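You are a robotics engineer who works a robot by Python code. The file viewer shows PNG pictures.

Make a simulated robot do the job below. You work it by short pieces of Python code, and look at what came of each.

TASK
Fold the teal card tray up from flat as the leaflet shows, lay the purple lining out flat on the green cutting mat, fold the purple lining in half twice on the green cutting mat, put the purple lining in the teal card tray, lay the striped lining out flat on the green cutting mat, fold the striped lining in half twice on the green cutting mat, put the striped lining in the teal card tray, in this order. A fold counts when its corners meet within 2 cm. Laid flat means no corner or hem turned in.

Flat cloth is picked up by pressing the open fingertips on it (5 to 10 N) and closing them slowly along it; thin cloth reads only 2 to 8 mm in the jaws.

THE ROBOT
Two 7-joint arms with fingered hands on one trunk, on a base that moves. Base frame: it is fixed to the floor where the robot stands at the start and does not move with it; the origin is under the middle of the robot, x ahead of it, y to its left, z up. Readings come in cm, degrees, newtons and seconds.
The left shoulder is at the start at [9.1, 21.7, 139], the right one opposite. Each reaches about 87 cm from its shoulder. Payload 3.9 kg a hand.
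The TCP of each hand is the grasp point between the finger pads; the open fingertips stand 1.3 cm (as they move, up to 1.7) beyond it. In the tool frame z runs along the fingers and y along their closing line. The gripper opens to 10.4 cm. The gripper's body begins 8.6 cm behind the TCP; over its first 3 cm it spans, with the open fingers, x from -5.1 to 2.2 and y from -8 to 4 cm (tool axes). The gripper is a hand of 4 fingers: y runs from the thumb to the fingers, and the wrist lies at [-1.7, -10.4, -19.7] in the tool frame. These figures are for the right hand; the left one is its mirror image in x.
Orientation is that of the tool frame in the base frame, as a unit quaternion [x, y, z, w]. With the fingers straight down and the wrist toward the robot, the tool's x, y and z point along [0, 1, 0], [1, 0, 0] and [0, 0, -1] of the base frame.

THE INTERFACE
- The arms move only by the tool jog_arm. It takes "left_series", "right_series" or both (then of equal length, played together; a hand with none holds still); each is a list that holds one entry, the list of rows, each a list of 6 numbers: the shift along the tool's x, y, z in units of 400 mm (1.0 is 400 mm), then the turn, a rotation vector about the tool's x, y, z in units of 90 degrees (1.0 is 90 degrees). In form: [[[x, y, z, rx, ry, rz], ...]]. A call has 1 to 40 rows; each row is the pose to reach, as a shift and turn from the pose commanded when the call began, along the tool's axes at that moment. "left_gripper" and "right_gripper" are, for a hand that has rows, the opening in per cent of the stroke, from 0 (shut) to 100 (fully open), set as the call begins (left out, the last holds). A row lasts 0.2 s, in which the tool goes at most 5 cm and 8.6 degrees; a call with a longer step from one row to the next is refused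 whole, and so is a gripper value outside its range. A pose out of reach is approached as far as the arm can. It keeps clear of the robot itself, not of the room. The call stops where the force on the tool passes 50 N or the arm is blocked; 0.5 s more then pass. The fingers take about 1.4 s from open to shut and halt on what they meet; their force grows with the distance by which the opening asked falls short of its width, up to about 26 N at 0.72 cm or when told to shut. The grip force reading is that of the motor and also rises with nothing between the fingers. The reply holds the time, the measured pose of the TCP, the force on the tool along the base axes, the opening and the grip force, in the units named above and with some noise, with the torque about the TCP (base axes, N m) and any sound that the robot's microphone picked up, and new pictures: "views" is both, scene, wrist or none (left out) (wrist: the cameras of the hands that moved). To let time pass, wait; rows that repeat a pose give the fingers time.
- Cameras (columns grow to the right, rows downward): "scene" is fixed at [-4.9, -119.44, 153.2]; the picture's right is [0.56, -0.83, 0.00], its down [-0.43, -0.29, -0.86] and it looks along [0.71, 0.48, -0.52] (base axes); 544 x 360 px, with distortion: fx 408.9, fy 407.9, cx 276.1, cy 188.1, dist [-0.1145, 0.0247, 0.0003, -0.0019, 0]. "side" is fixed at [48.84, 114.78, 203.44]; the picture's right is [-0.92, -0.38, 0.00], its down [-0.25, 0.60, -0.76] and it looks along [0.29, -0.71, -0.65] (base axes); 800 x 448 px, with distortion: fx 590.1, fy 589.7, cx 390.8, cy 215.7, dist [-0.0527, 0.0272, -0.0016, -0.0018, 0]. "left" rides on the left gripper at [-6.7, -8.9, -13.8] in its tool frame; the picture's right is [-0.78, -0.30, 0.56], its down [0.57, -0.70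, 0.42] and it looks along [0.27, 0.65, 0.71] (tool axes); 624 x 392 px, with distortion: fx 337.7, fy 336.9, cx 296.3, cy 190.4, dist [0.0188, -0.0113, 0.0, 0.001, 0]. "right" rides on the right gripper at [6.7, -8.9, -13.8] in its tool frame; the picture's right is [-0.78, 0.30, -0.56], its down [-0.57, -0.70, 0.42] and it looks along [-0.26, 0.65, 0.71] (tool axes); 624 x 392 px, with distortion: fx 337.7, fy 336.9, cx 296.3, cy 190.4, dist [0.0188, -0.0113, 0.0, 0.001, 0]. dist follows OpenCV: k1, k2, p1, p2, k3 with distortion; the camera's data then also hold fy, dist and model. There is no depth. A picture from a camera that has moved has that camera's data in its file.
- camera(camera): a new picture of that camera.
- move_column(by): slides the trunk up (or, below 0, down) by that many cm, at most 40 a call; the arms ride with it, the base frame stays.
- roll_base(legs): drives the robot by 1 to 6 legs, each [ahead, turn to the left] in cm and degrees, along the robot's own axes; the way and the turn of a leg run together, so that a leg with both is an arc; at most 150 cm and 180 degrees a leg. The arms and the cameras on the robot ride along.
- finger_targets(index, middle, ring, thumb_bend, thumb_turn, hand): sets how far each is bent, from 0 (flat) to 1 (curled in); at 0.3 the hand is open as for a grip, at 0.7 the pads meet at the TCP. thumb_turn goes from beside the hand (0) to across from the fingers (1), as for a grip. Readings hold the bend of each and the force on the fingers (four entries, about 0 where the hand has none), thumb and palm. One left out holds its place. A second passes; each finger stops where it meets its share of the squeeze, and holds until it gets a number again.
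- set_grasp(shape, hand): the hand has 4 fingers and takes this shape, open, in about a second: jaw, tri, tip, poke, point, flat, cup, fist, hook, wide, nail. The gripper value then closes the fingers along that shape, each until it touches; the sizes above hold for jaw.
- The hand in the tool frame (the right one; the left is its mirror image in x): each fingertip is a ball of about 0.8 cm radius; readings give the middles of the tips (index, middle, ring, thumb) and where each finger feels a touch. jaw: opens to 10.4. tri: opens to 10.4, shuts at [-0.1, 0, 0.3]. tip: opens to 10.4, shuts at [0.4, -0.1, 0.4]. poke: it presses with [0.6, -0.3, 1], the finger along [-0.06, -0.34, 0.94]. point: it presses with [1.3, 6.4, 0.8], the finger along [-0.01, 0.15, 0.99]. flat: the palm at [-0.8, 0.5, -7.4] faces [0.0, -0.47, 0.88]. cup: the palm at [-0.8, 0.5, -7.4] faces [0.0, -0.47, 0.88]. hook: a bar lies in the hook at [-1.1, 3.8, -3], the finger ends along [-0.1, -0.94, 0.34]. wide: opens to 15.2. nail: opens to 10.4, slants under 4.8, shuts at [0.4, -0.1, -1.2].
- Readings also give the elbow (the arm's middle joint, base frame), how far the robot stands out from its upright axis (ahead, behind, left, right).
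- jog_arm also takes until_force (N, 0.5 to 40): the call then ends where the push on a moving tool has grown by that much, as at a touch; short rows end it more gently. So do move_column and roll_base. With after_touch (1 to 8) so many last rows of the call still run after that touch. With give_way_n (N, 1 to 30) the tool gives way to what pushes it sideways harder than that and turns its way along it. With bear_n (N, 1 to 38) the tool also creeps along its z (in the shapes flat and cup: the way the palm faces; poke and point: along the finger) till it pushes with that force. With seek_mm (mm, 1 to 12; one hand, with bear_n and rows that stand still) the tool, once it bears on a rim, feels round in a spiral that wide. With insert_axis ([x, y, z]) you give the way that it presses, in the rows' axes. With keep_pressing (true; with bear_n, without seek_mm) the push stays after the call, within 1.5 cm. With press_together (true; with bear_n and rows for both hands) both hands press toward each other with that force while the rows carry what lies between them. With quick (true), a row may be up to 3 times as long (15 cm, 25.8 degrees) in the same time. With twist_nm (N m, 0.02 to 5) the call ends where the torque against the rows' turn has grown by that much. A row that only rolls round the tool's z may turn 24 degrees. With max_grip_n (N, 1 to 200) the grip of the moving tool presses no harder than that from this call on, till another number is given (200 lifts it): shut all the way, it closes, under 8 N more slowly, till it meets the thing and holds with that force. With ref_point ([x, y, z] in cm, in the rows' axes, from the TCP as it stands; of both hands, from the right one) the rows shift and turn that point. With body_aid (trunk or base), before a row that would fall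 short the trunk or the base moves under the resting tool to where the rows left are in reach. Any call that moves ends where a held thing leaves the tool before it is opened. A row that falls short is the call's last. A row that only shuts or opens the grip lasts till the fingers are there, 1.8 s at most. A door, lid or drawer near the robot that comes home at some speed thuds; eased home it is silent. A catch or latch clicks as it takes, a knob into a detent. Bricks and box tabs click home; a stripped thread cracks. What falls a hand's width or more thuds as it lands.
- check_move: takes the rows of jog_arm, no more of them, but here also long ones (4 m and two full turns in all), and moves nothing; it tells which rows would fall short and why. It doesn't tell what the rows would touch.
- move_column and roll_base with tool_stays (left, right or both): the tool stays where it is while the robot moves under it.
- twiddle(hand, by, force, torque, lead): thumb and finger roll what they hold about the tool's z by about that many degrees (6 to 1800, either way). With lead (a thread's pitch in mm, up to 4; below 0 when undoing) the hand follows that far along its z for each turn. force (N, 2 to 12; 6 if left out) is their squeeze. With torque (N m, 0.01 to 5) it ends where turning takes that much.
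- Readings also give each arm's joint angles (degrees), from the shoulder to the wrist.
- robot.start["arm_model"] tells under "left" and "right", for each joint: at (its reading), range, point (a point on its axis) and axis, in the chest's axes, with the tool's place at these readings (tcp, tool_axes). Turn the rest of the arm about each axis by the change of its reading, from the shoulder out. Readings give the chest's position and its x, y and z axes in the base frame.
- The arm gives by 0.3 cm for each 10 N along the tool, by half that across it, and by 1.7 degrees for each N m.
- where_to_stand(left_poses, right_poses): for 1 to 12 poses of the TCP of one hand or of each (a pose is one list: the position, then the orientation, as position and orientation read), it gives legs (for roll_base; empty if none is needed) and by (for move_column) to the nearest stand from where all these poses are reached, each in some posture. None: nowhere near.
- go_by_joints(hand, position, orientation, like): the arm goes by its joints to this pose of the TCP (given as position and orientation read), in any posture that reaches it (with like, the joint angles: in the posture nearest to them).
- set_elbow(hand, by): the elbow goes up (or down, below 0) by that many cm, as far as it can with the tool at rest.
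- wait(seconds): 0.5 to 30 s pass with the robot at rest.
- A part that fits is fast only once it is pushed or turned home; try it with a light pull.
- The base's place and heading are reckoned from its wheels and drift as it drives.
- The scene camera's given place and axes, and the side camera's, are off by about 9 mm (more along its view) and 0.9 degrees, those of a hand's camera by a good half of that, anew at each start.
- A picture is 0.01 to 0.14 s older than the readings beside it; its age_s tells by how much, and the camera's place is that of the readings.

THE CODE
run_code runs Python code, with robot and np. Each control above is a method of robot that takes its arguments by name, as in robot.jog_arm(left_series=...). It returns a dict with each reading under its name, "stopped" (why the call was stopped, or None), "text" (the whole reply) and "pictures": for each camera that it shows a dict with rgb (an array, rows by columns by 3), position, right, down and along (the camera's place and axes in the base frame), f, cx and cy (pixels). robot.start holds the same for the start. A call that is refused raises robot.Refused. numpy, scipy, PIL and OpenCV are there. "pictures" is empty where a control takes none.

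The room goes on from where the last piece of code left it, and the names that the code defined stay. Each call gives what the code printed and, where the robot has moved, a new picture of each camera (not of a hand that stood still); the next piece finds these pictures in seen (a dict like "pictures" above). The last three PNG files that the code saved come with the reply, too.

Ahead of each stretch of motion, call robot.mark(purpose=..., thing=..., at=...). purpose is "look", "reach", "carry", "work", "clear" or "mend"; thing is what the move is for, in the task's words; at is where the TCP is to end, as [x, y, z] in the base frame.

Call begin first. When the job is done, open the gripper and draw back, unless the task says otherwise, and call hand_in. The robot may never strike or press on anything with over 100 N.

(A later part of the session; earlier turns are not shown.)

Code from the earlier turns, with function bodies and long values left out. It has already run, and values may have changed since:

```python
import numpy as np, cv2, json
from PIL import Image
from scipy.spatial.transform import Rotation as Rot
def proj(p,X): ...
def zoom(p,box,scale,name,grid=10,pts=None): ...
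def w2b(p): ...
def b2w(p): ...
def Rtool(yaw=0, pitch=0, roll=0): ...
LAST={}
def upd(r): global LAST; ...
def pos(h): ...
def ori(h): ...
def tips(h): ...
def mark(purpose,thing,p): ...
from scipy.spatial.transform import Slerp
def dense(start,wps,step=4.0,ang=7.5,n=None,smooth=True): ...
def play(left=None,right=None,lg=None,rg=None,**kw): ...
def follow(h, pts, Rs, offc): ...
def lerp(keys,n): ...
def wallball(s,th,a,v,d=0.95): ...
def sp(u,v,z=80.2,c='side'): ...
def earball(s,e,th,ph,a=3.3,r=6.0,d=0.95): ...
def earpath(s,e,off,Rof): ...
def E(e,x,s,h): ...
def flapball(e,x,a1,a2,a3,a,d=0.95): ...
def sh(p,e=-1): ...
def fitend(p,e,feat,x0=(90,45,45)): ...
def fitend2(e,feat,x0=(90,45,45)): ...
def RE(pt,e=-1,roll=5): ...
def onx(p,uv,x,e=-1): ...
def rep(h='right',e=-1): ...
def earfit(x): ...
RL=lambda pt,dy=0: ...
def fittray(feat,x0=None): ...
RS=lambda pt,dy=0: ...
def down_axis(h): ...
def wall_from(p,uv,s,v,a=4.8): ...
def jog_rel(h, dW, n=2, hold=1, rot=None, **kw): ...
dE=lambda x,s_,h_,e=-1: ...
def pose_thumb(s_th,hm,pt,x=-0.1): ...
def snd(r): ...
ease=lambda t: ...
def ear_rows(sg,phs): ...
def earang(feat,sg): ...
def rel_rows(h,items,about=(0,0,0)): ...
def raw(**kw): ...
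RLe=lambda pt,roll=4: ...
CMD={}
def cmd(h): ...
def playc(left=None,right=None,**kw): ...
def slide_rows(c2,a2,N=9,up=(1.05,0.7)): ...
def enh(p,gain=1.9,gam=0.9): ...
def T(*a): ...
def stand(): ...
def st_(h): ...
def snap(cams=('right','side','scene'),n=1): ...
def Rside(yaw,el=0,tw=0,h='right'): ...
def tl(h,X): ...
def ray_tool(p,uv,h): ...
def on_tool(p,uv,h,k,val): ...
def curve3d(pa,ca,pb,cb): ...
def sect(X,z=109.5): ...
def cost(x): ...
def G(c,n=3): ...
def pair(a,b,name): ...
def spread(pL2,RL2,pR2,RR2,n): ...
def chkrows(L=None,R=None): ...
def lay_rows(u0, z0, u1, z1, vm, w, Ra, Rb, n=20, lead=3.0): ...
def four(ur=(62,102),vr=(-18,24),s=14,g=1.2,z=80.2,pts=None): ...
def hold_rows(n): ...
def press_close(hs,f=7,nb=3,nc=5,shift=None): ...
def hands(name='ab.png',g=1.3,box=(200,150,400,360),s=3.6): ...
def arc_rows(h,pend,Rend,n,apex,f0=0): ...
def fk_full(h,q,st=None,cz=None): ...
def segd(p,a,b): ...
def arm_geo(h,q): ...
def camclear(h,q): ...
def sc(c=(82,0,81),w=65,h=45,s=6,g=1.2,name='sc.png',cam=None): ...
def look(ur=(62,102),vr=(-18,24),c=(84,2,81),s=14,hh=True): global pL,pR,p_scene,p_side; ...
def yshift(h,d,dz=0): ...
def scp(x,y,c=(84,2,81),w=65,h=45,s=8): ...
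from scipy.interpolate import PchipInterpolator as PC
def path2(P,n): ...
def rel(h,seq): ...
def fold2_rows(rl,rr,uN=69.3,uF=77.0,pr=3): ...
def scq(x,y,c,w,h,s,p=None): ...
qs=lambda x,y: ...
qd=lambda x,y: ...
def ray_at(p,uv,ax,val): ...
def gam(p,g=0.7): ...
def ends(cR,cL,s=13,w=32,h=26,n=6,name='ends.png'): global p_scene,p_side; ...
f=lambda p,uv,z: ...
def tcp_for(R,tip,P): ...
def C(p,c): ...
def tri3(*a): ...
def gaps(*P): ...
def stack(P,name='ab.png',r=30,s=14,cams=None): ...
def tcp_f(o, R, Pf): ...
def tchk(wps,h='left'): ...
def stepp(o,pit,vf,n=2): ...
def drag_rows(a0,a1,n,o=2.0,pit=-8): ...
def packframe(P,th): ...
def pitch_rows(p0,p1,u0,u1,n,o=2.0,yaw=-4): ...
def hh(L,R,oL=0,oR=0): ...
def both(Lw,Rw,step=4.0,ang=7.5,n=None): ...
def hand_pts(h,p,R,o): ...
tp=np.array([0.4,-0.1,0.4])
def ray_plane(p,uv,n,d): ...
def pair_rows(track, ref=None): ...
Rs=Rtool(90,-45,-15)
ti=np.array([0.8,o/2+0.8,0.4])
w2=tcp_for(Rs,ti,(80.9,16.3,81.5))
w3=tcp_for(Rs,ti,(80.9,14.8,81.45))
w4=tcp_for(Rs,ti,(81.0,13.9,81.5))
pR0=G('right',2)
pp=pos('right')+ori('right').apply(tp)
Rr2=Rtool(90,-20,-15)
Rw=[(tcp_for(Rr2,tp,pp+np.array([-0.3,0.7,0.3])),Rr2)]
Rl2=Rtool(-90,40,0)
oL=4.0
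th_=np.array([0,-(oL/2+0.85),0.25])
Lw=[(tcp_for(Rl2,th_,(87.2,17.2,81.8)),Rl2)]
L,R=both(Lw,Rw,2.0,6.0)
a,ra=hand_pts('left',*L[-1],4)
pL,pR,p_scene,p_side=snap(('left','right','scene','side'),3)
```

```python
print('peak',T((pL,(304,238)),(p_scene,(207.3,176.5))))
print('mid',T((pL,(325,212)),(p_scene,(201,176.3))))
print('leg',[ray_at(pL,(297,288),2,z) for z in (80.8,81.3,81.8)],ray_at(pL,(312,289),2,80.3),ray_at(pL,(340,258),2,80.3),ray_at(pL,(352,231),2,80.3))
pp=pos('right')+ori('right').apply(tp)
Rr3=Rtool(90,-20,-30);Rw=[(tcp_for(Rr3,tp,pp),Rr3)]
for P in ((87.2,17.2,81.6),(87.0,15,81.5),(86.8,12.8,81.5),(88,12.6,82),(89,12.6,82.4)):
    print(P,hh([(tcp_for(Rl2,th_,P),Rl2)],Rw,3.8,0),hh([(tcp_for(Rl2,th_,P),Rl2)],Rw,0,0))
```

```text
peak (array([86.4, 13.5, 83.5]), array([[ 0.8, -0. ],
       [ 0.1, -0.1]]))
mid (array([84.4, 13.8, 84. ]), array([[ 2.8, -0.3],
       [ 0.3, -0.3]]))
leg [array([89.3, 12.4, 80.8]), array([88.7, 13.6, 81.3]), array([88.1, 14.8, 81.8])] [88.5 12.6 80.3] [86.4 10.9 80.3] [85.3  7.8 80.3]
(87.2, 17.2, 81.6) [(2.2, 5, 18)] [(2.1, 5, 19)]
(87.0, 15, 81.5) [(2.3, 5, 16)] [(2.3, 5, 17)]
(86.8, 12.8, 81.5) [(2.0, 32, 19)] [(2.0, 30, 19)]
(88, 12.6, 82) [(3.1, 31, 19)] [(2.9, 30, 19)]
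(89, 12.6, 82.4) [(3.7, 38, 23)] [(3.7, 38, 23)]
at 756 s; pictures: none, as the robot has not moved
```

```python
oL=4.8;th_=np.array([0,-(oL/2+0.85),0.2])
Lw=[(tcp_for(Rl2,th_,P),Rl2) for P in ((87.0,16.5,81.7),(86.8,15,81.55),(86.6,13.5,81.55),(86.7,12.5,81.6),(87.4,12.3,81.65),(88.1,12.3,81.9),(88.7,12.4,82.5))]
R=dense(cmd('right'),Rw,2,5);print(len(R))
R=R+[R[-1]]*(len(Lw)+1-len(R));L=[cmd('left')]+Lw
L[0]=(L[0][0]+np.array([0,0,0.35]),L[0][1])
print(hh(L,R,4.8,0),chkrows(L,R))
mark('work','purple lining',L[-1][0])
play(L,R,lg=47);st_('left');st_('right');print(np.round(tips('left'),2))
pL,pR,p_scene,p_side=snap(('left','right','scene','side'),3)
zoom(gam(pL,0.7),(200,110,480,370),3.7,'z.png',10)
sc((84,6,82),w=36,h=28,s=13,g=1.1)
```

```text
3
left hand would fall short: row 7, 8 (row 7: the arm is stretched; short by 0.6 cm and 0.0 degrees; the last pose is in reach with the trunk moved by -10.0 cm; with body_aid the robot looks for a place from which the rows are in reach)
left fingertips at the last pose, as now bent (base frame): [[79.8, -37.1, 86.2], [84.2, -33.6, 88.2], [86.2, -33.9, 88.6], [82.4, -34.1, 83.0]]
right fingertips at the last pose, as now bent (base frame): [[76.4, -29.1, 83.3], [76.0, -27.0, 89.3], [77.3, -27.3, 90.8], [76.6, -30.4, 84.3]]
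[(1.7, 6, 22), (2.0, 3, 16), (2.4, 5, 16), (2.0, 32, 21), (1.8, 31, 19), (2.3, 31, 19), (3.0, 31, 19), (3.1, 38, 23)] False
  > left hand out of reach, approached as far as the arm can: row 7 (row 7: the arm is stretched; short by 0.7 cm and 0.0 degrees)
  > stops so far: 2, the hardest at 80 N
left 757.8 None p [87.32  9.96 84.19] F [-0.5  1.2 -0.3] open 4.87 grip 0.0 ff [0.0, 0.1, 0.0, 0.1, 0.0, 0.0] bend [0.52, 0.93, 0.95, 0.51, 1.0]
right 757.8 None p [81.21 13.18 84.  ] F [ 0.5 -0.2  0.3] open 0.0 grip 7.1 ff [0.0, 0.0, 0.0, 0.0, 0.0, 0.0] bend [0.7, 1.0, 1.0, 0.7, 1.0]
[[86.33  7.26 85.85]
 [88.39 13.11 87.41]
 [90.35 13.95 87.89]
 [87.36 12.24 81.83]]
at 758 s; pictures: scene, right, left, side, z.png, sc.png
```

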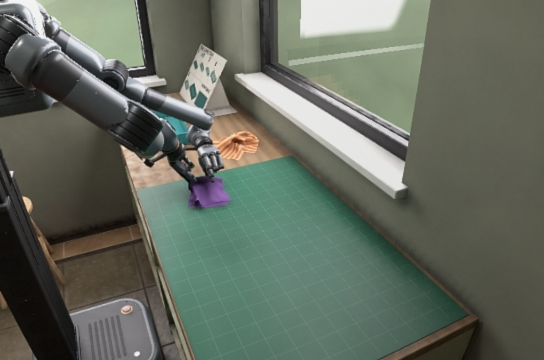

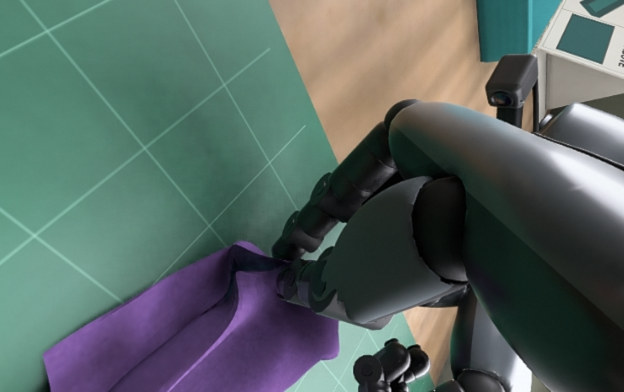

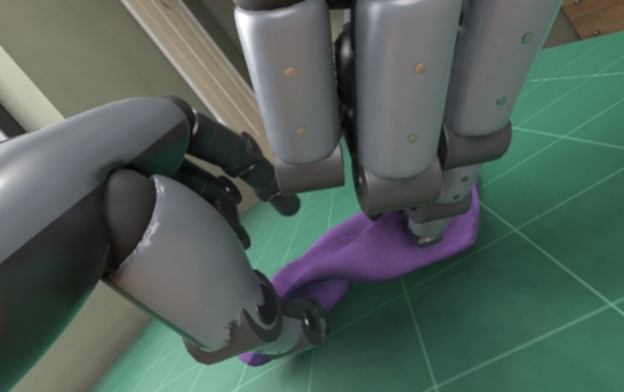

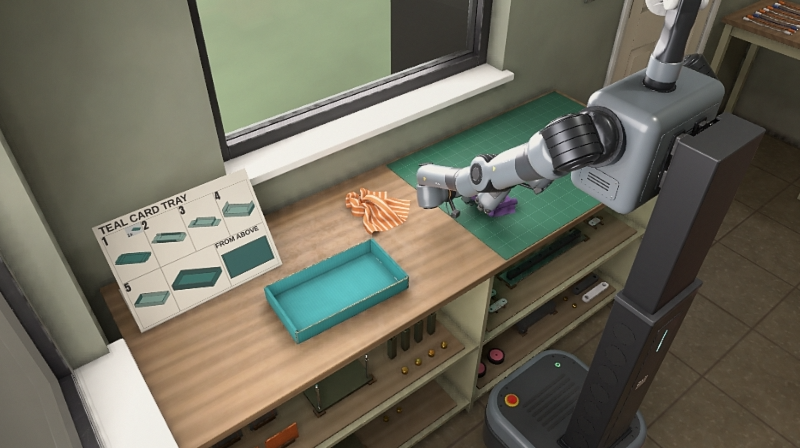

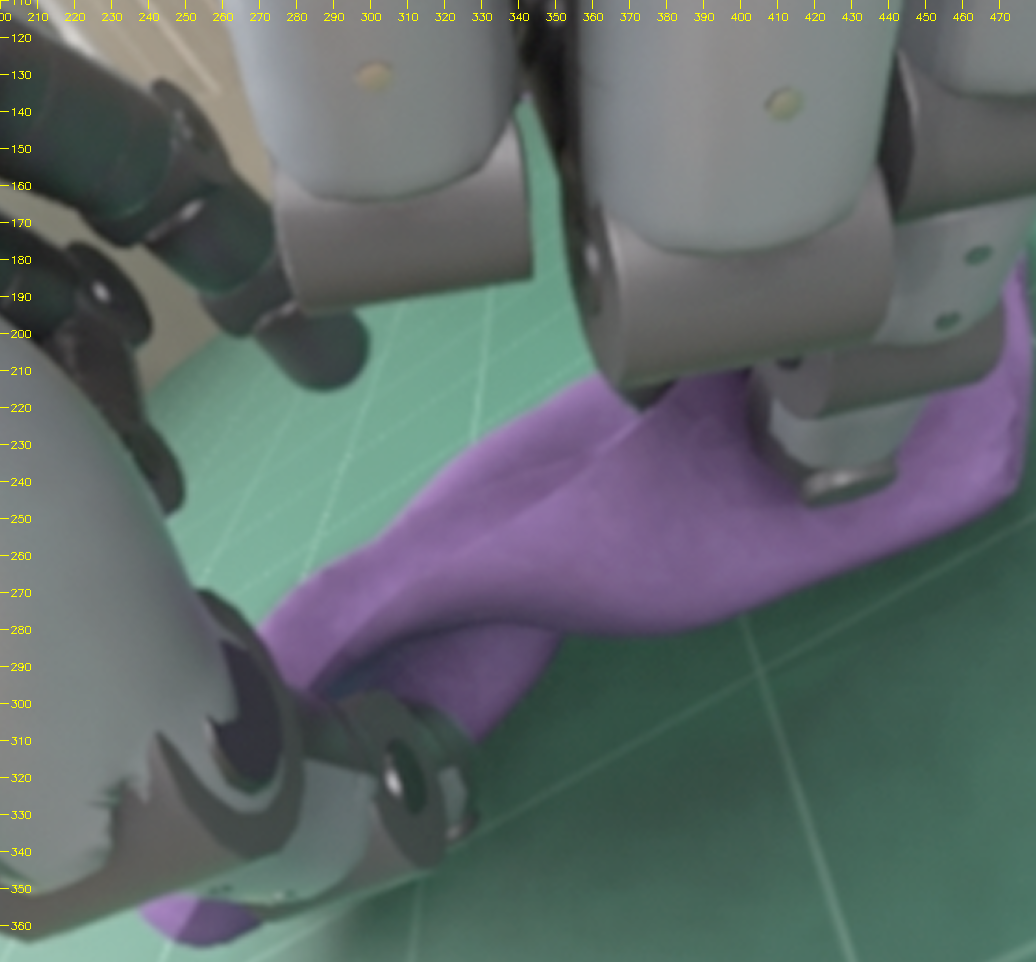

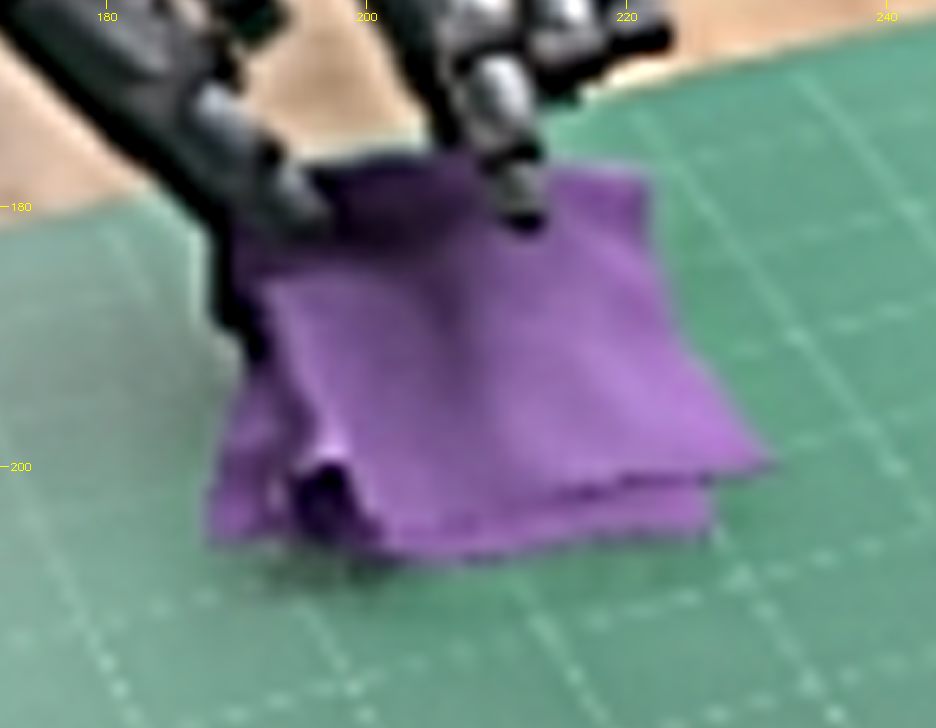

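```python
r=upd(robot.move_column(by=-9,tool_stays='both'));print(snd(r));st_('left');st_('right');print(LAST['chest position'],b2w(LAST['left_elbow']),b2w(LAST['right_elbow']))
CMD['left']=None;CMD['right']=None
print(cmd('left')[0],cmd('right')[0])
pL,pR,p_scene,p_side=snap(('left','right','scene','side'),4)
print(T((pL,(243,360)),(p_scene,(221.5,178))))
zoom(gam(pL,0.7),(200,210,400,392),5,'z.png',10)
sc((86,9,83),w=26,h=20,s=18,g=1.1)
```

```text
['stops so far: 2, the hardest at 80 N']
left 759.8 None p [87.34  9.94 84.12] F [ 1.2 -0.1  0.3] open 4.87 grip 0.1 ff [0.1, 0.0, 0.1, 0.0, 0.0, 0.0] bend [0.52, 0.93, 0.95, 0.51, 1.0]
right 759.8 None p [81.33 13.1  84.08] F [-0.2 -0.4 -0.3] open 0.0 grip 7.3 ff [0.0, 0.1, 0.0, 0.0, 0.0, 0.0] bend [0.7, 1.0, 1.0, 0.7, 1.0]
[36.07, -6.71, 127.83] [ 55.59384208  36.15657095 102.07      ] [ 65.00284052 -22.80569281 114.9       ]
[87.34112487  9.94335987 84.12      ] [81.32558999 13.10251167 84.08      ]
(array([91.1, 12.8, 82. ]), array([[-0.8, -0. ],
       [-0.1,  0.1]]))
at 760 s; pictures: scene, side, z.png, sc.png
```

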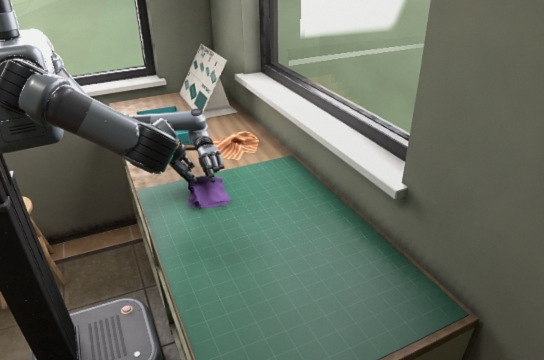

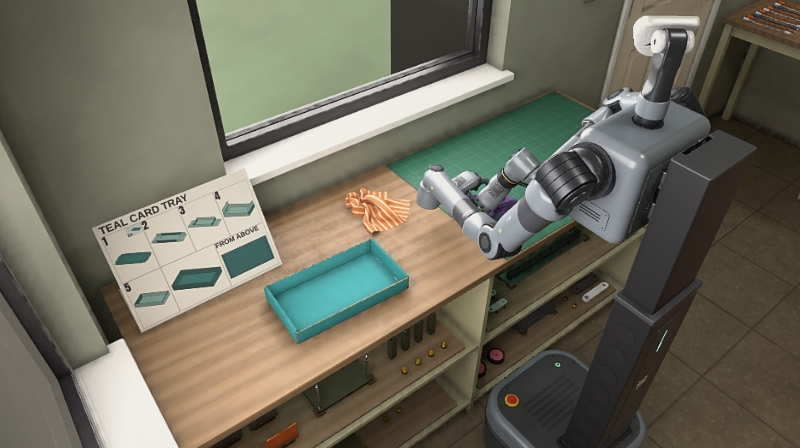

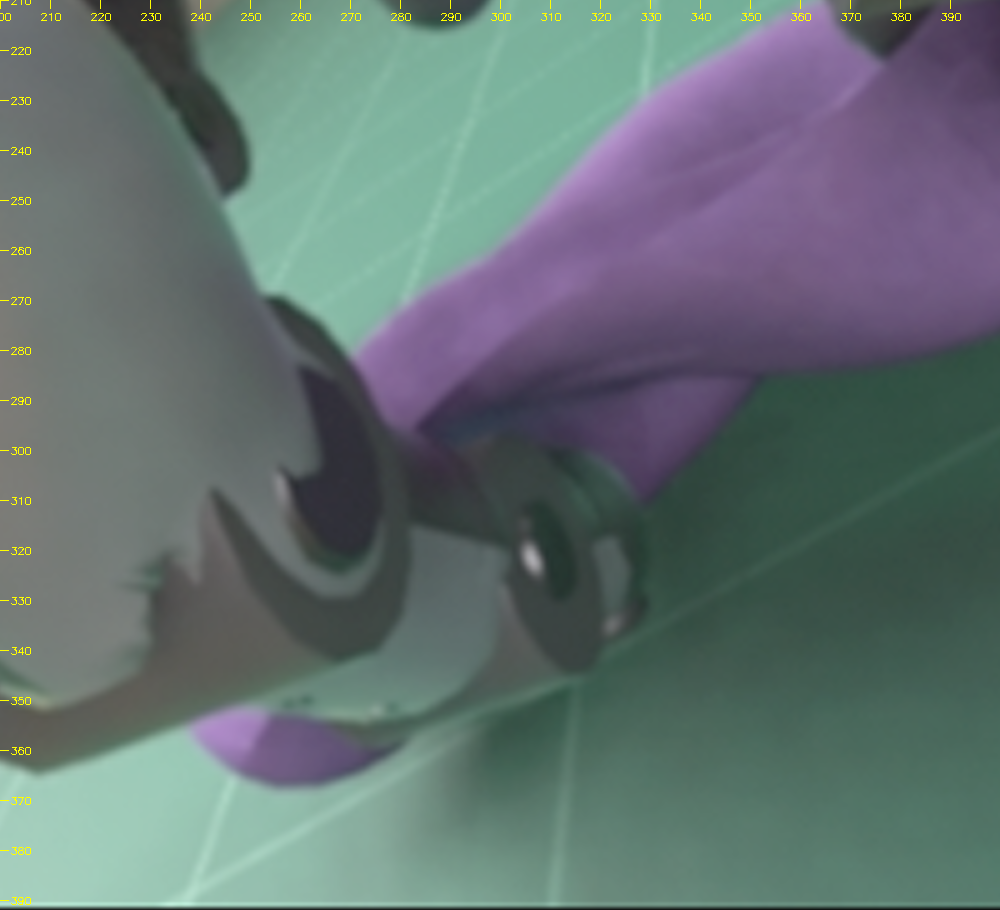

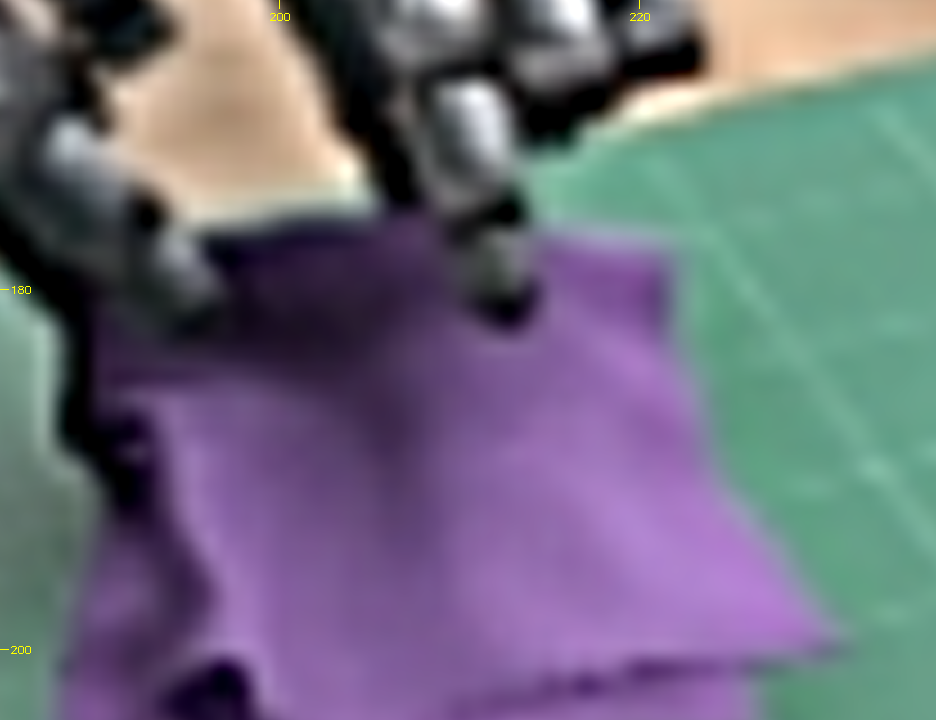

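```python
oL=4.8;th_=np.array([0,-(oL/2+0.85),0.2])
L=[(tcp_for(Rl2,th_,P),Rl2) for P in ((88.0,12.2,81.9),(88.7,12.15,82.1),(89.25,12.1,82.4))]
assert chkrows(L,None)
play(L,None);st_('left');st_('right');print(np.round(tips('left'),2))
pL,pR,p_scene,p_side=snap(('left','right','scene','side'),3)
zoom(gam(pL,0.7),(200,150,460,392),4,'z.png',10)
sc((86,9,83),w=26,h=20,s=18,g=1.1)
```

```text
> stops so far: 2, the hardest at 80 N
left 761.5 None p [89.23  9.74 84.74] F [-0.6  0.1 -1.4] open 4.87 grip 0.1 ff [0.1, 0.0, 0.0, 0.0, 0.0, 0.0] bend [0.52, 0.93, 0.95, 0.51, 1.0]
right 761.5 None p [81.24 13.29 83.87] F [0.7 0.5 0.1] open 0.0 grip 7.0 ff [0.0, 0.0, 0.0, 0.0, 0.1, 0.1] bend [0.7, 1.0, 1.0, 0.7, 1.0]
[[88.26  7.03 86.4 ]
 [90.26 12.9  87.96]
 [92.21 13.76 88.45]
 [89.25 12.02 82.38]]
at 762 s; pictures: scene, left, side, z.png, sc.png
```

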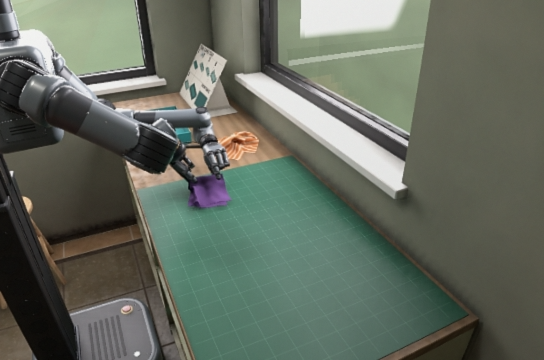

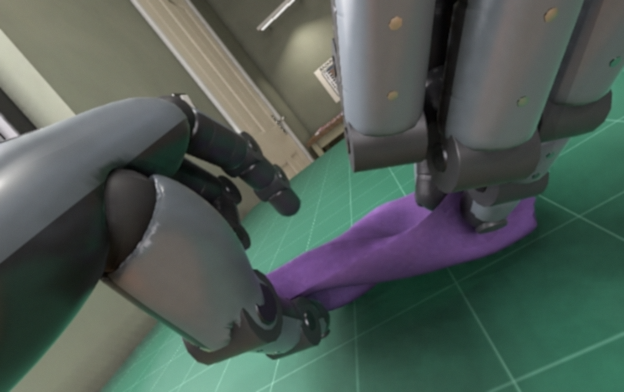

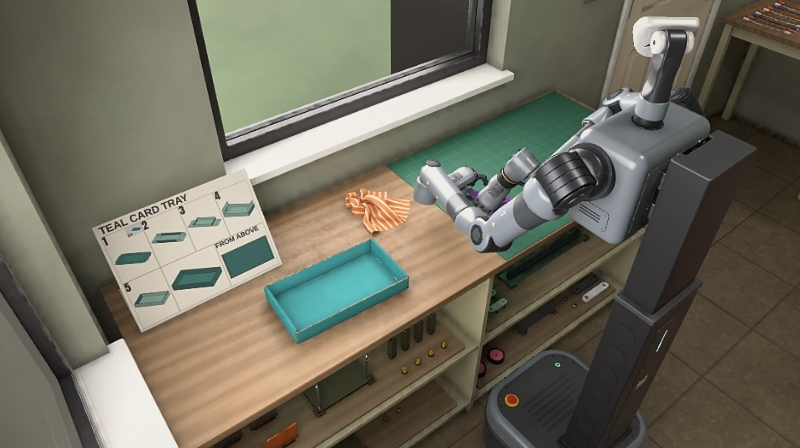

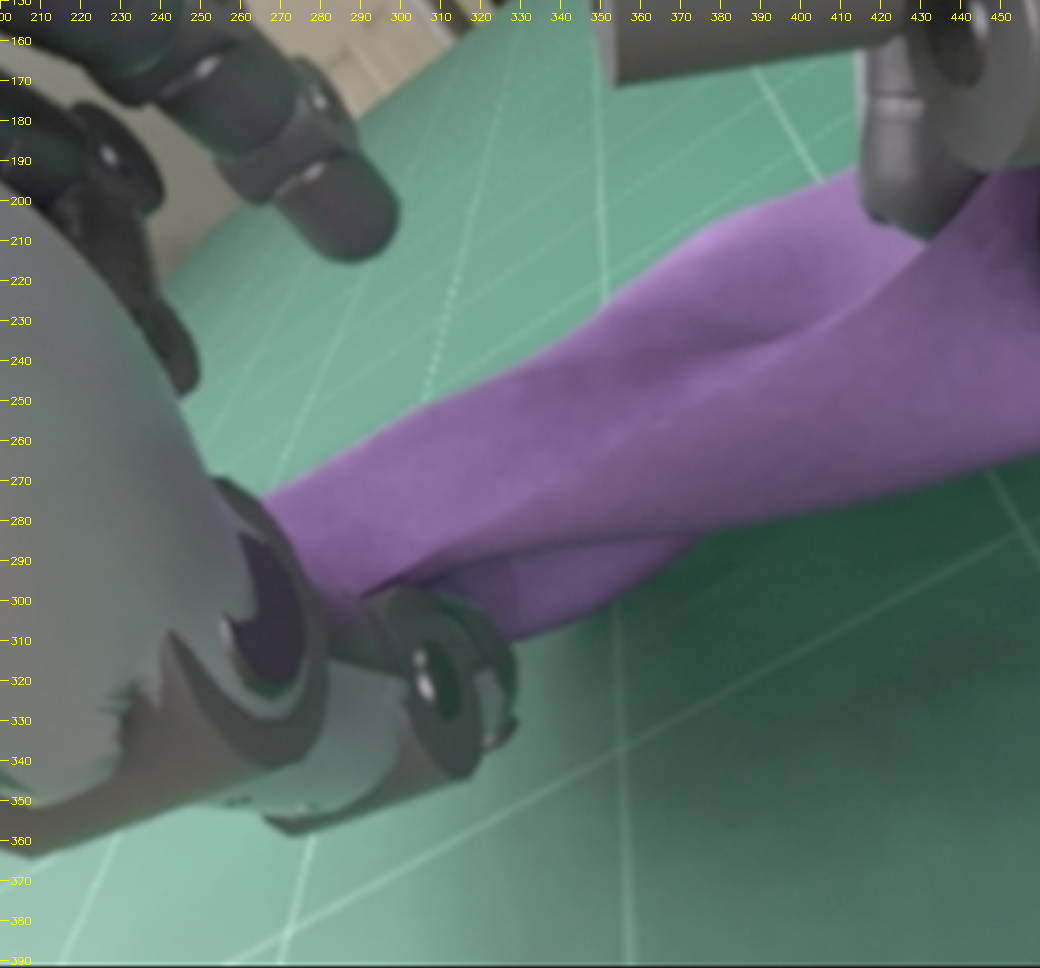

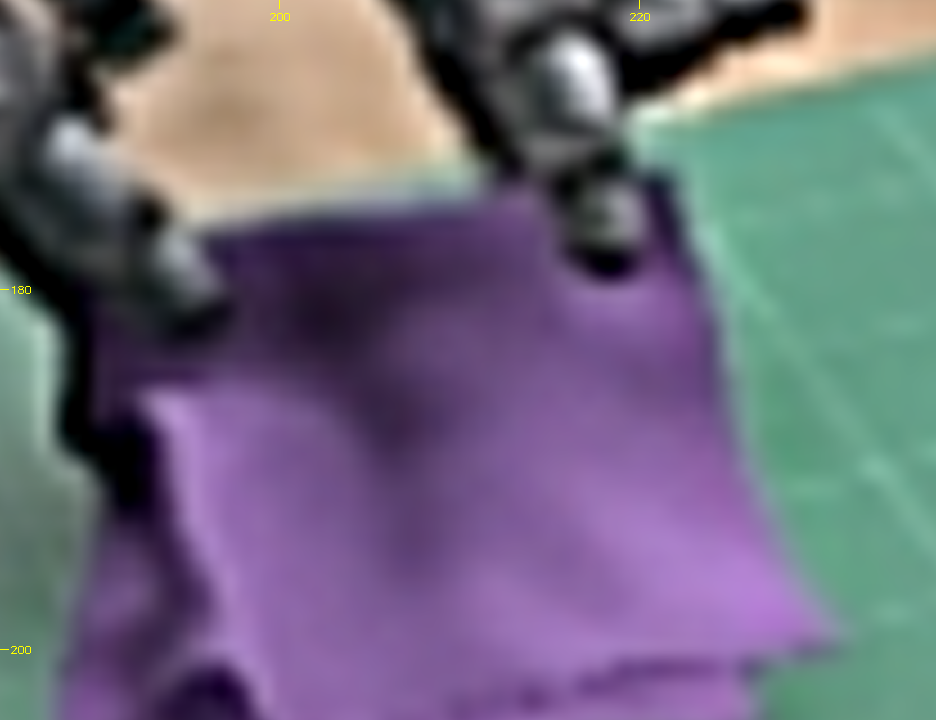

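```python
p_,R_=cmd('left');yv=R_.apply([0,1,0])
play([(p_-yv*0.7,R_),(p_-yv*1.15,R_)],None,lg=25);st_('left');print(np.round(tips('left'),2))
pL0=G('left',2)
raw(left_series=hold_rows(3),left_gripper=0.,max_grip_n=7);st_('left');st_('right');print(np.round(tips('left'),2))
pL,pR,p_scene,p_side=snap(('left','right','scene','side'),3)
zoom(gam(pL,0.7),(200,150,460,392),4,'z.png',10)
sc((84,6,82),w=36,h=28,s=13,g=1.1)
```

```text
> stops so far: 2, the hardest at 80 N
left 762.8 None p [89.26 10.63 83.95] F [ 0.2  0.5 -0.3] open 3.18 grip 2.8 ff [0.0, 0.0, 0.0, 0.0, 0.0, 0.0] bend [0.59, 0.93, 0.95, 0.57, 1.0]
[[88.41  8.65 85.02]
 [90.34 13.8  87.28]
 [92.24 14.64 87.66]
 [89.19 12.35 82.11]]
  > stops so far: 2, the hardest at 80 N
left 765.7 None p [89.29 10.6  83.91] F [0.7 0.2 0.1] open 0.02 grip 7.5 ff [0.0, 0.0, 0.1, 0.1, 0.0, 0.0] bend [0.7, 0.96, 0.98, 0.69, 1.0]
right 765.7 None p [81.24 13.27 83.86] F [-0.  -0.4  0.3] open 0.0 grip 7.3 ff [0.0, 0.0, 0.0, 0.0, 0.0, 0.1] bend [0.7, 1.0, 1.0, 0.7, 1.0]
[[88.59 10.03 83.87]
 [90.35 14.05 87.56]
 [92.33 14.92 87.97]
 [89.48 11.32 83.02]]
at 766 s; pictures: scene, left, side, z.png, sc.png
```

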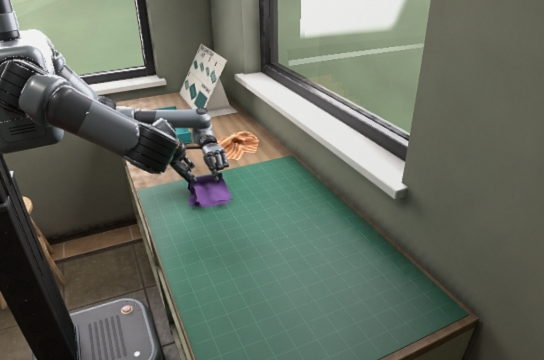

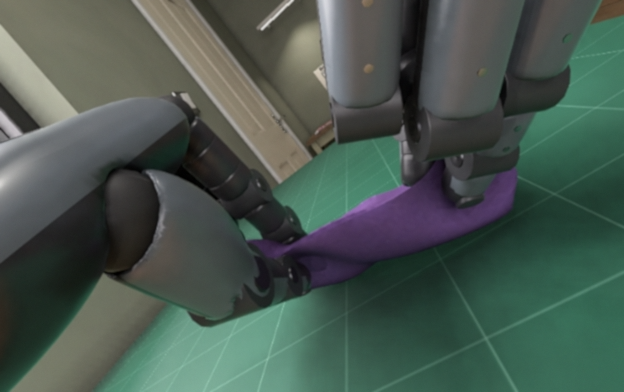

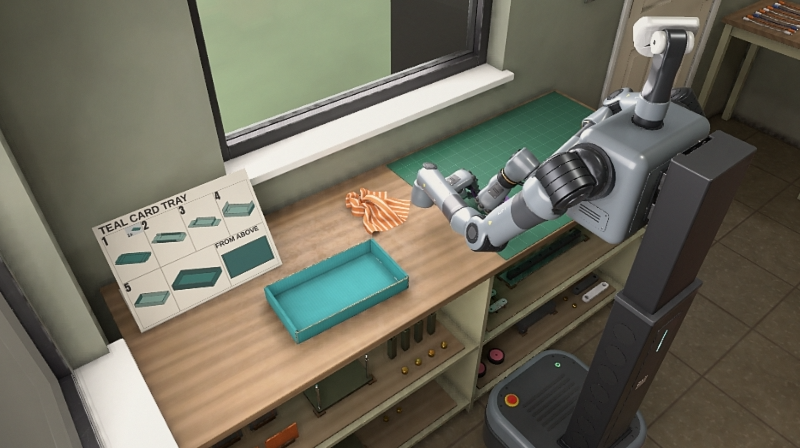

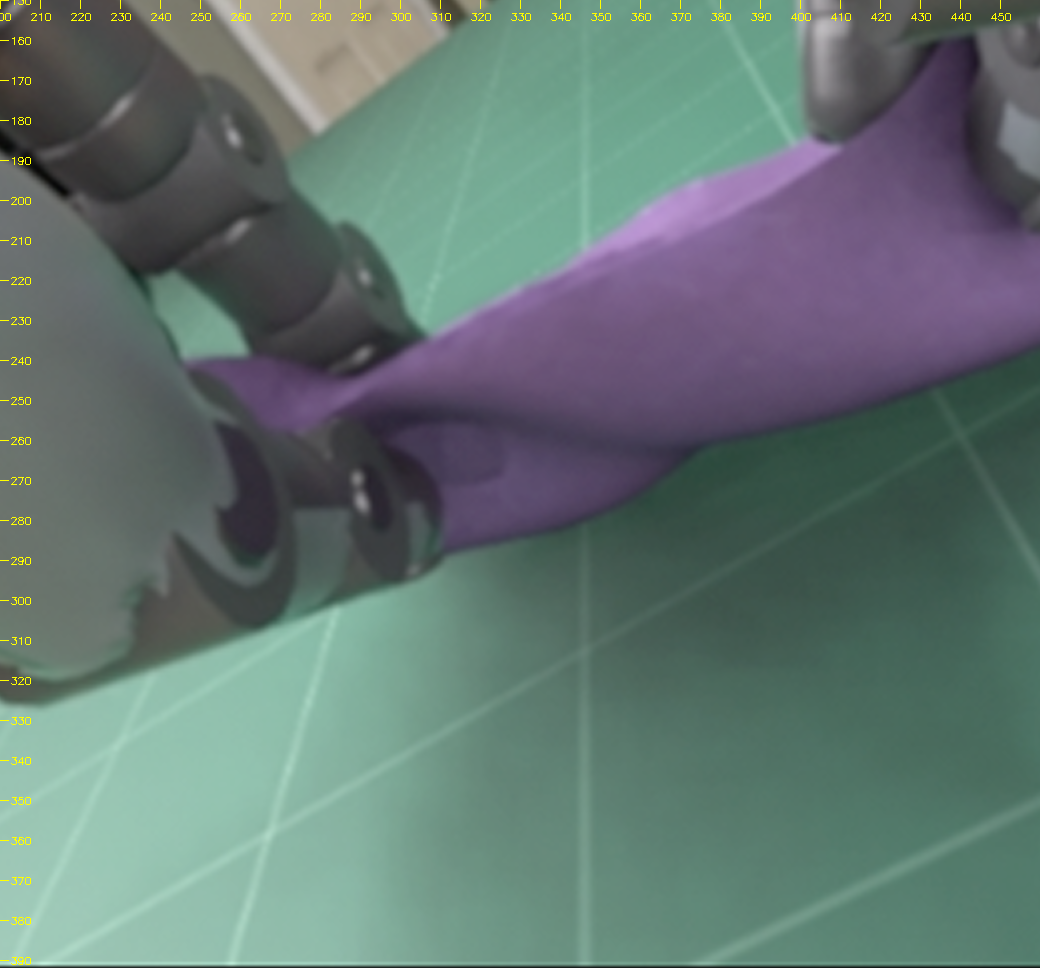

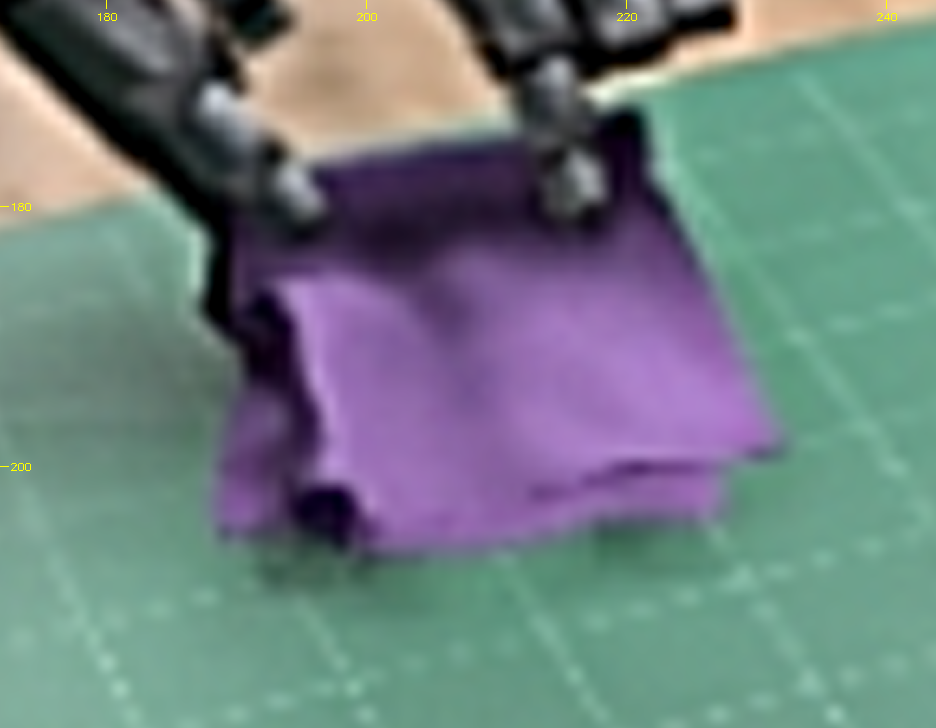

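```python
tpl=np.array([-0.4,-0.1,0.4])
def pinch(h): p_,R_=cmd(h);return p_+R_.apply(tpl if h=='left' else tp)
def two(keys,n):
    # keys: (middle, vector right pinch -> left pinch, Rleft, Rright); returns rows for both hands
    a,b=pinch('left'),pinch('right')
    M=np.array([(a+b)/2]+[k[0] for k in keys],float);D=np.array([a-b]+[k[1] for k in keys],float)
    RL=Rot.concatenate([cmd('left')[1]]+[k[2] for k in keys]);RR=Rot.concatenate([cmd('right')[1]]+[k[3] for k in keys])
    s=np.r_[0,np.cumsum(np.maximum(np.linalg.norm(np.diff(M,axis=0),axis=1),0.3))];ln=np.linalg.norm(D,axis=1)
    fM=PC(s,M);sl,sr=Slerp(s,RL),Slerp(s,RR);L=[];R=[]
    for k in range(1,n+1):
        t=min(s[-1],s[-1]*(0.4*ease(k/n)+0.6*k/n));m=fM(t)
        d=np.array([np.interp(t,s,D[:,j]) for j in range(3)]);d*=np.interp(t,s,ln)/np.linalg.norm(d)
        L.append((tcp_for(sl(t),tpl,m+d/2),sl(t)));R.append((tcp_for(sr(t),tp,m-d/2),sr(t)))
    return L,R
a,b=pinch('left'),pinch('right');print(a,b,np.linalg.norm(a-b))
Dv=np.array([8.2,0,-1.2])
L,R=two([((84.5,9,88),(8.15,-1.0,-0.8),Rtool(-90,25,0),Rtool(90,-14,-27)),((83,5.5,93.5),Dv,Rtool(-90,10,0),Rtool(90,-6,-23)),((82.2,4,98),Dv,Rtool(-90,2,0),Rtool(90,0,-20))],11)
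print(hh(L,R));assert chkrows(L,R)
mark('carry','purple lining',L[-1][0])
play(L,R,max_grip_n=10);st_('left');st_('right')
pL,pR,p_scene,p_side=snap(('left','right','scene','side'),3)
Image.fromarray(np.vstack([gam(pL)['rgb'],gam(pR)['rgb']])).save('lr.png')
sc((82,4,91),w=28,h=30,s=15,g=1.6)
c=np.ravel(proj(p_side,w2b([82,4,91])));zoom(gam(p_side,0.7),(c[0]-32,c[1]-30,c[0]+32,c[1]+30),14,'z3.png',10)
```

```text
[88.89453305 10.41911842 83.54012104] [81.09293761 12.98965257 83.38144767] 8.215699270692069
[(3.8, 38, 23), (3.8, 38, 23), (3.8, 38, 23), (3.8, 38, 23), (3.6, 38, 23), (3.5, 38, 23), (3.3, 38, 23), (3.2, 38, 23), (3.0, 38, 23), (2.9, 38, 23), (2.7, 38, 23)]
  > stops so far: 2, the hardest at 80 N
left 768.4 None p [86.61  3.9  97.9 ] F [-1.4 -0.1 -0.5] open 0.02 grip 10.2 ff [0.0, 0.0, 0.1, 0.1, 0.0, 0.1] bend [0.7, 1.0, 1.0, 0.7, 1.0]
right 768.4 None p [78.18  3.91 99.25] F [2.5 0.4 0. ] open 0.0 grip 10.0 ff [0.0, 0.0, 0.1, 0.0, 0.1, 0.0] bend [0.7, 1.0, 1.0, 0.7, 1.0]
at 769 s; pictures: scene, right, left, side, lr.png, sc.png, z3.png
```

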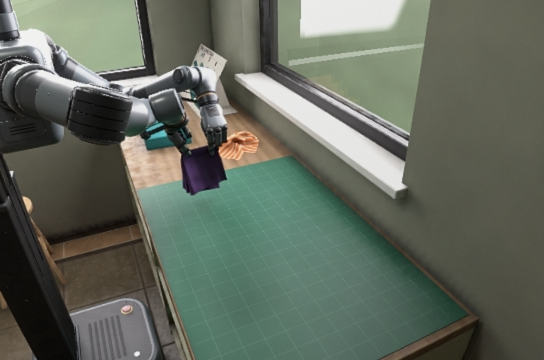

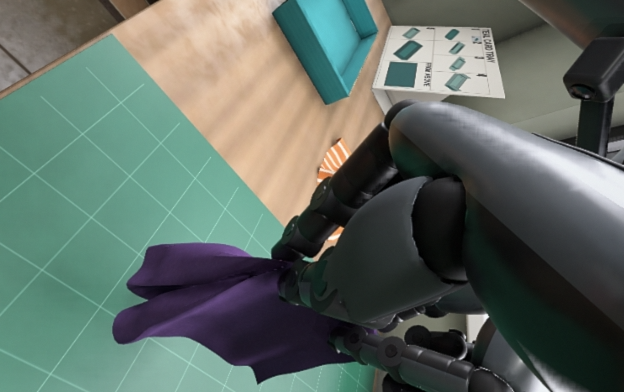

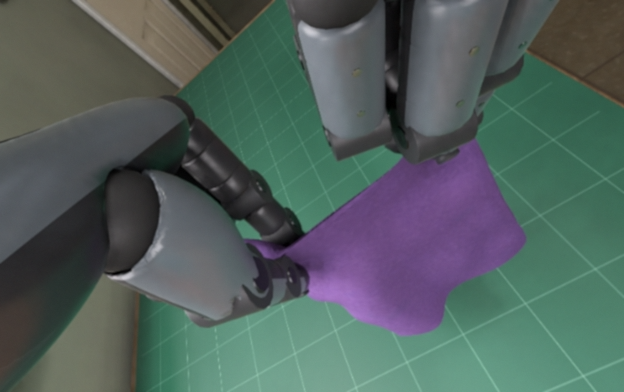

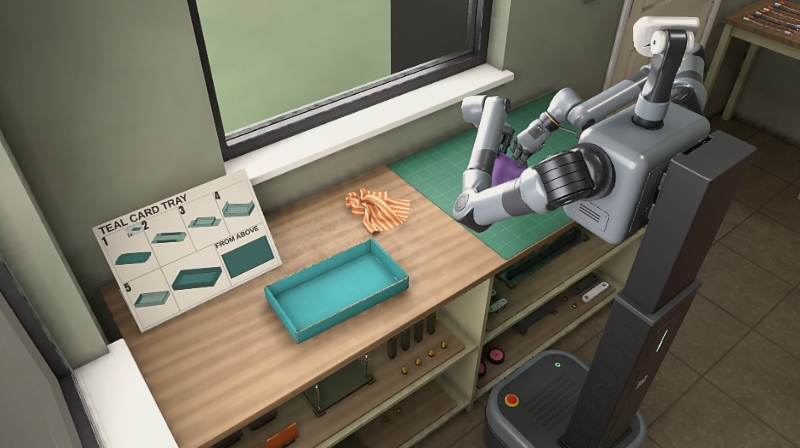

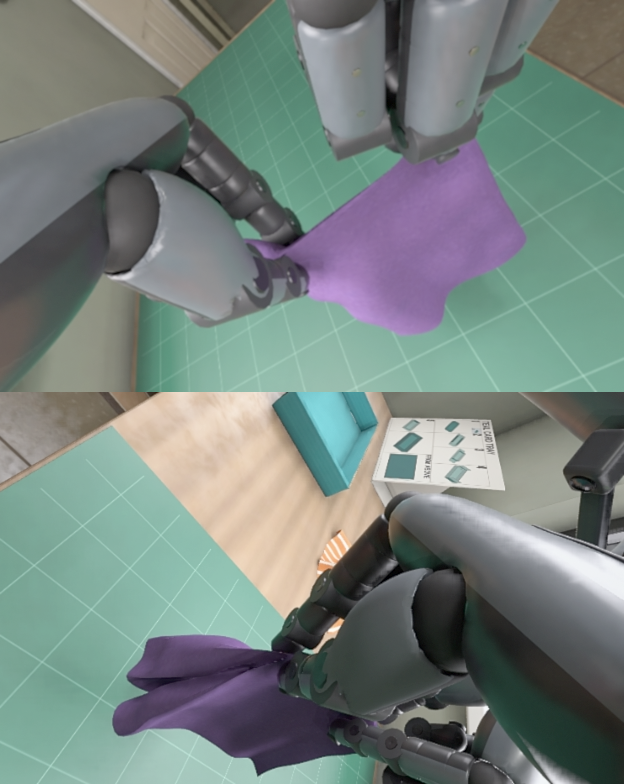

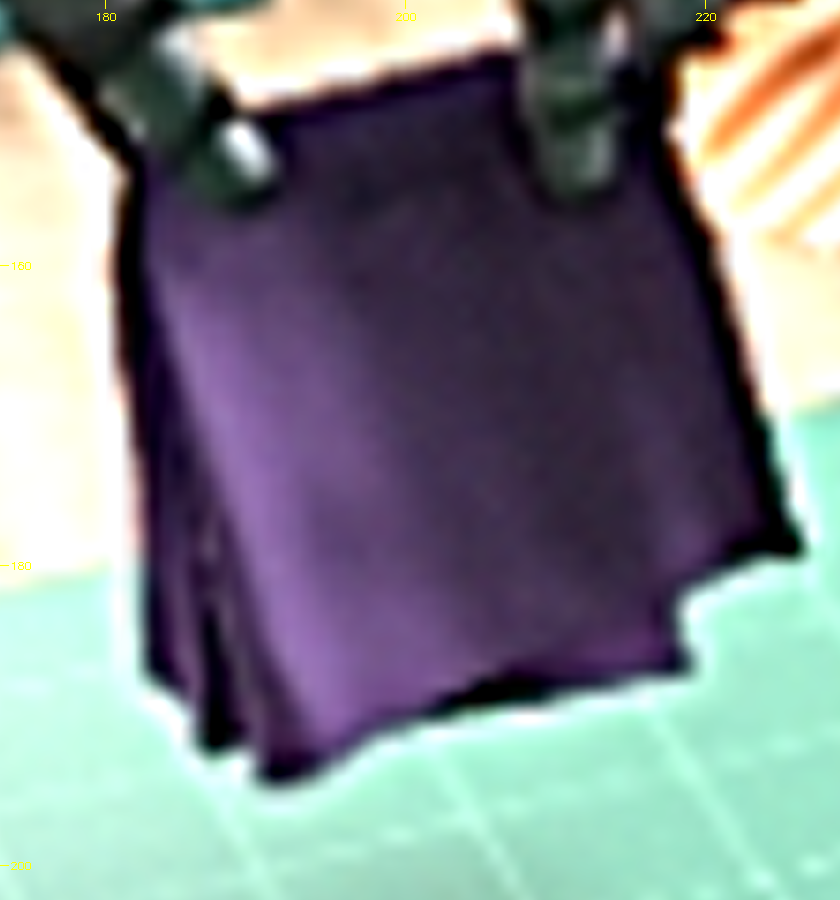

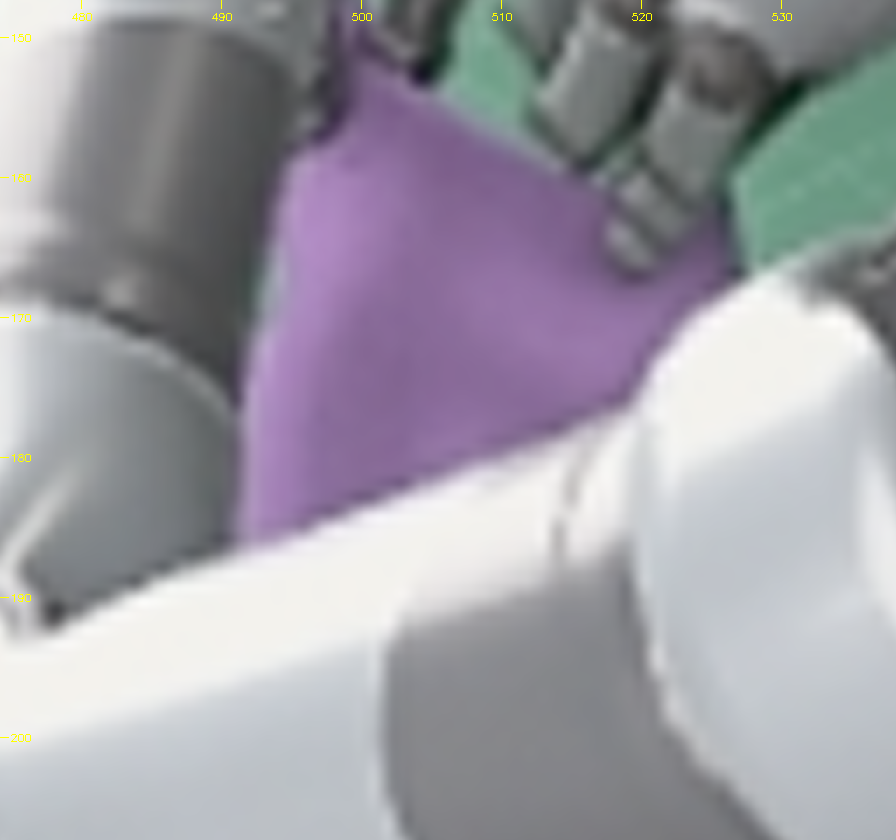

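```python
def layk(v0,u,Dv,sg=1,z0=93.6,zend=83.2,pl=26,pr=22,ro=-20):
    K=[(-1.5,z0+2.5,0.0),(-1.5,z0,0.1),(0,z0-1.8,0.25),(2.5,z0-3,0.45),(5.5,z0-4.3,0.6),(8.5,z0-6.2,0.75),(11,z0-8.4,0.9),(13.2,zend+0.6,1),(14.5,zend,1)]
    out=[]
    for dv,z,f in K:
        D=np.array([Dv[0],0,0.])+Rot.from_euler('x',-sg*60*f,degrees=True).apply([0,0,Dv[2]])
        out.append(((u,v0+sg*dv,z),D,Rtool(-90,2+sg*pl*f,0),Rtool(90,-sg*pr*f,ro)))
    return out
L,R=two(layk(1.0,82.2,(8.05,0,-1.2)),20)
print(hh(L,R)[::3]);assert chkrows(L,R)
mark('mend','purple lining',L[-1][0])
play(L,R);st_('left');st_('right')
pL,pR,p_scene,p_side=snap(('left','right','scene','side'),4)
Image.fromarray(np.vstack([gam(pL)['rgb'],gam(pR)['rgb']])).save('lr.png')
sc((83,8,82),w=36,h=28,s=13,g=1.1)
```

```text
[(2.9, 38, 23), (2.7, 38, 23), (2.7, 38, 23), (2.7, 38, 23), (2.7, 38, 23), (2.7, 38, 23), (2.8, 38, 23)]
  > stops so far: 2, the hardest at 80 N
left 773.6 None p [86.5  15.11 83.13] F [1.1 0.3 0.3] open 0.02 grip 9.8 ff [0.0, 0.0, 0.1, 0.0, 0.0, 0.0] bend [0.7, 1.0, 1.0, 0.7, 1.0]
right 773.6 None p [78.67 16.37 83.86] F [0.7 0.8 0. ] open 0.0 grip 10.3 ff [0.0, 0.0, 0.0, 0.1, 0.0, 0.0] bend [0.7, 1.0, 1.0, 0.7, 1.0]
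at 774 s; pictures: scene, right, left, side, lr.png, sc.png
```

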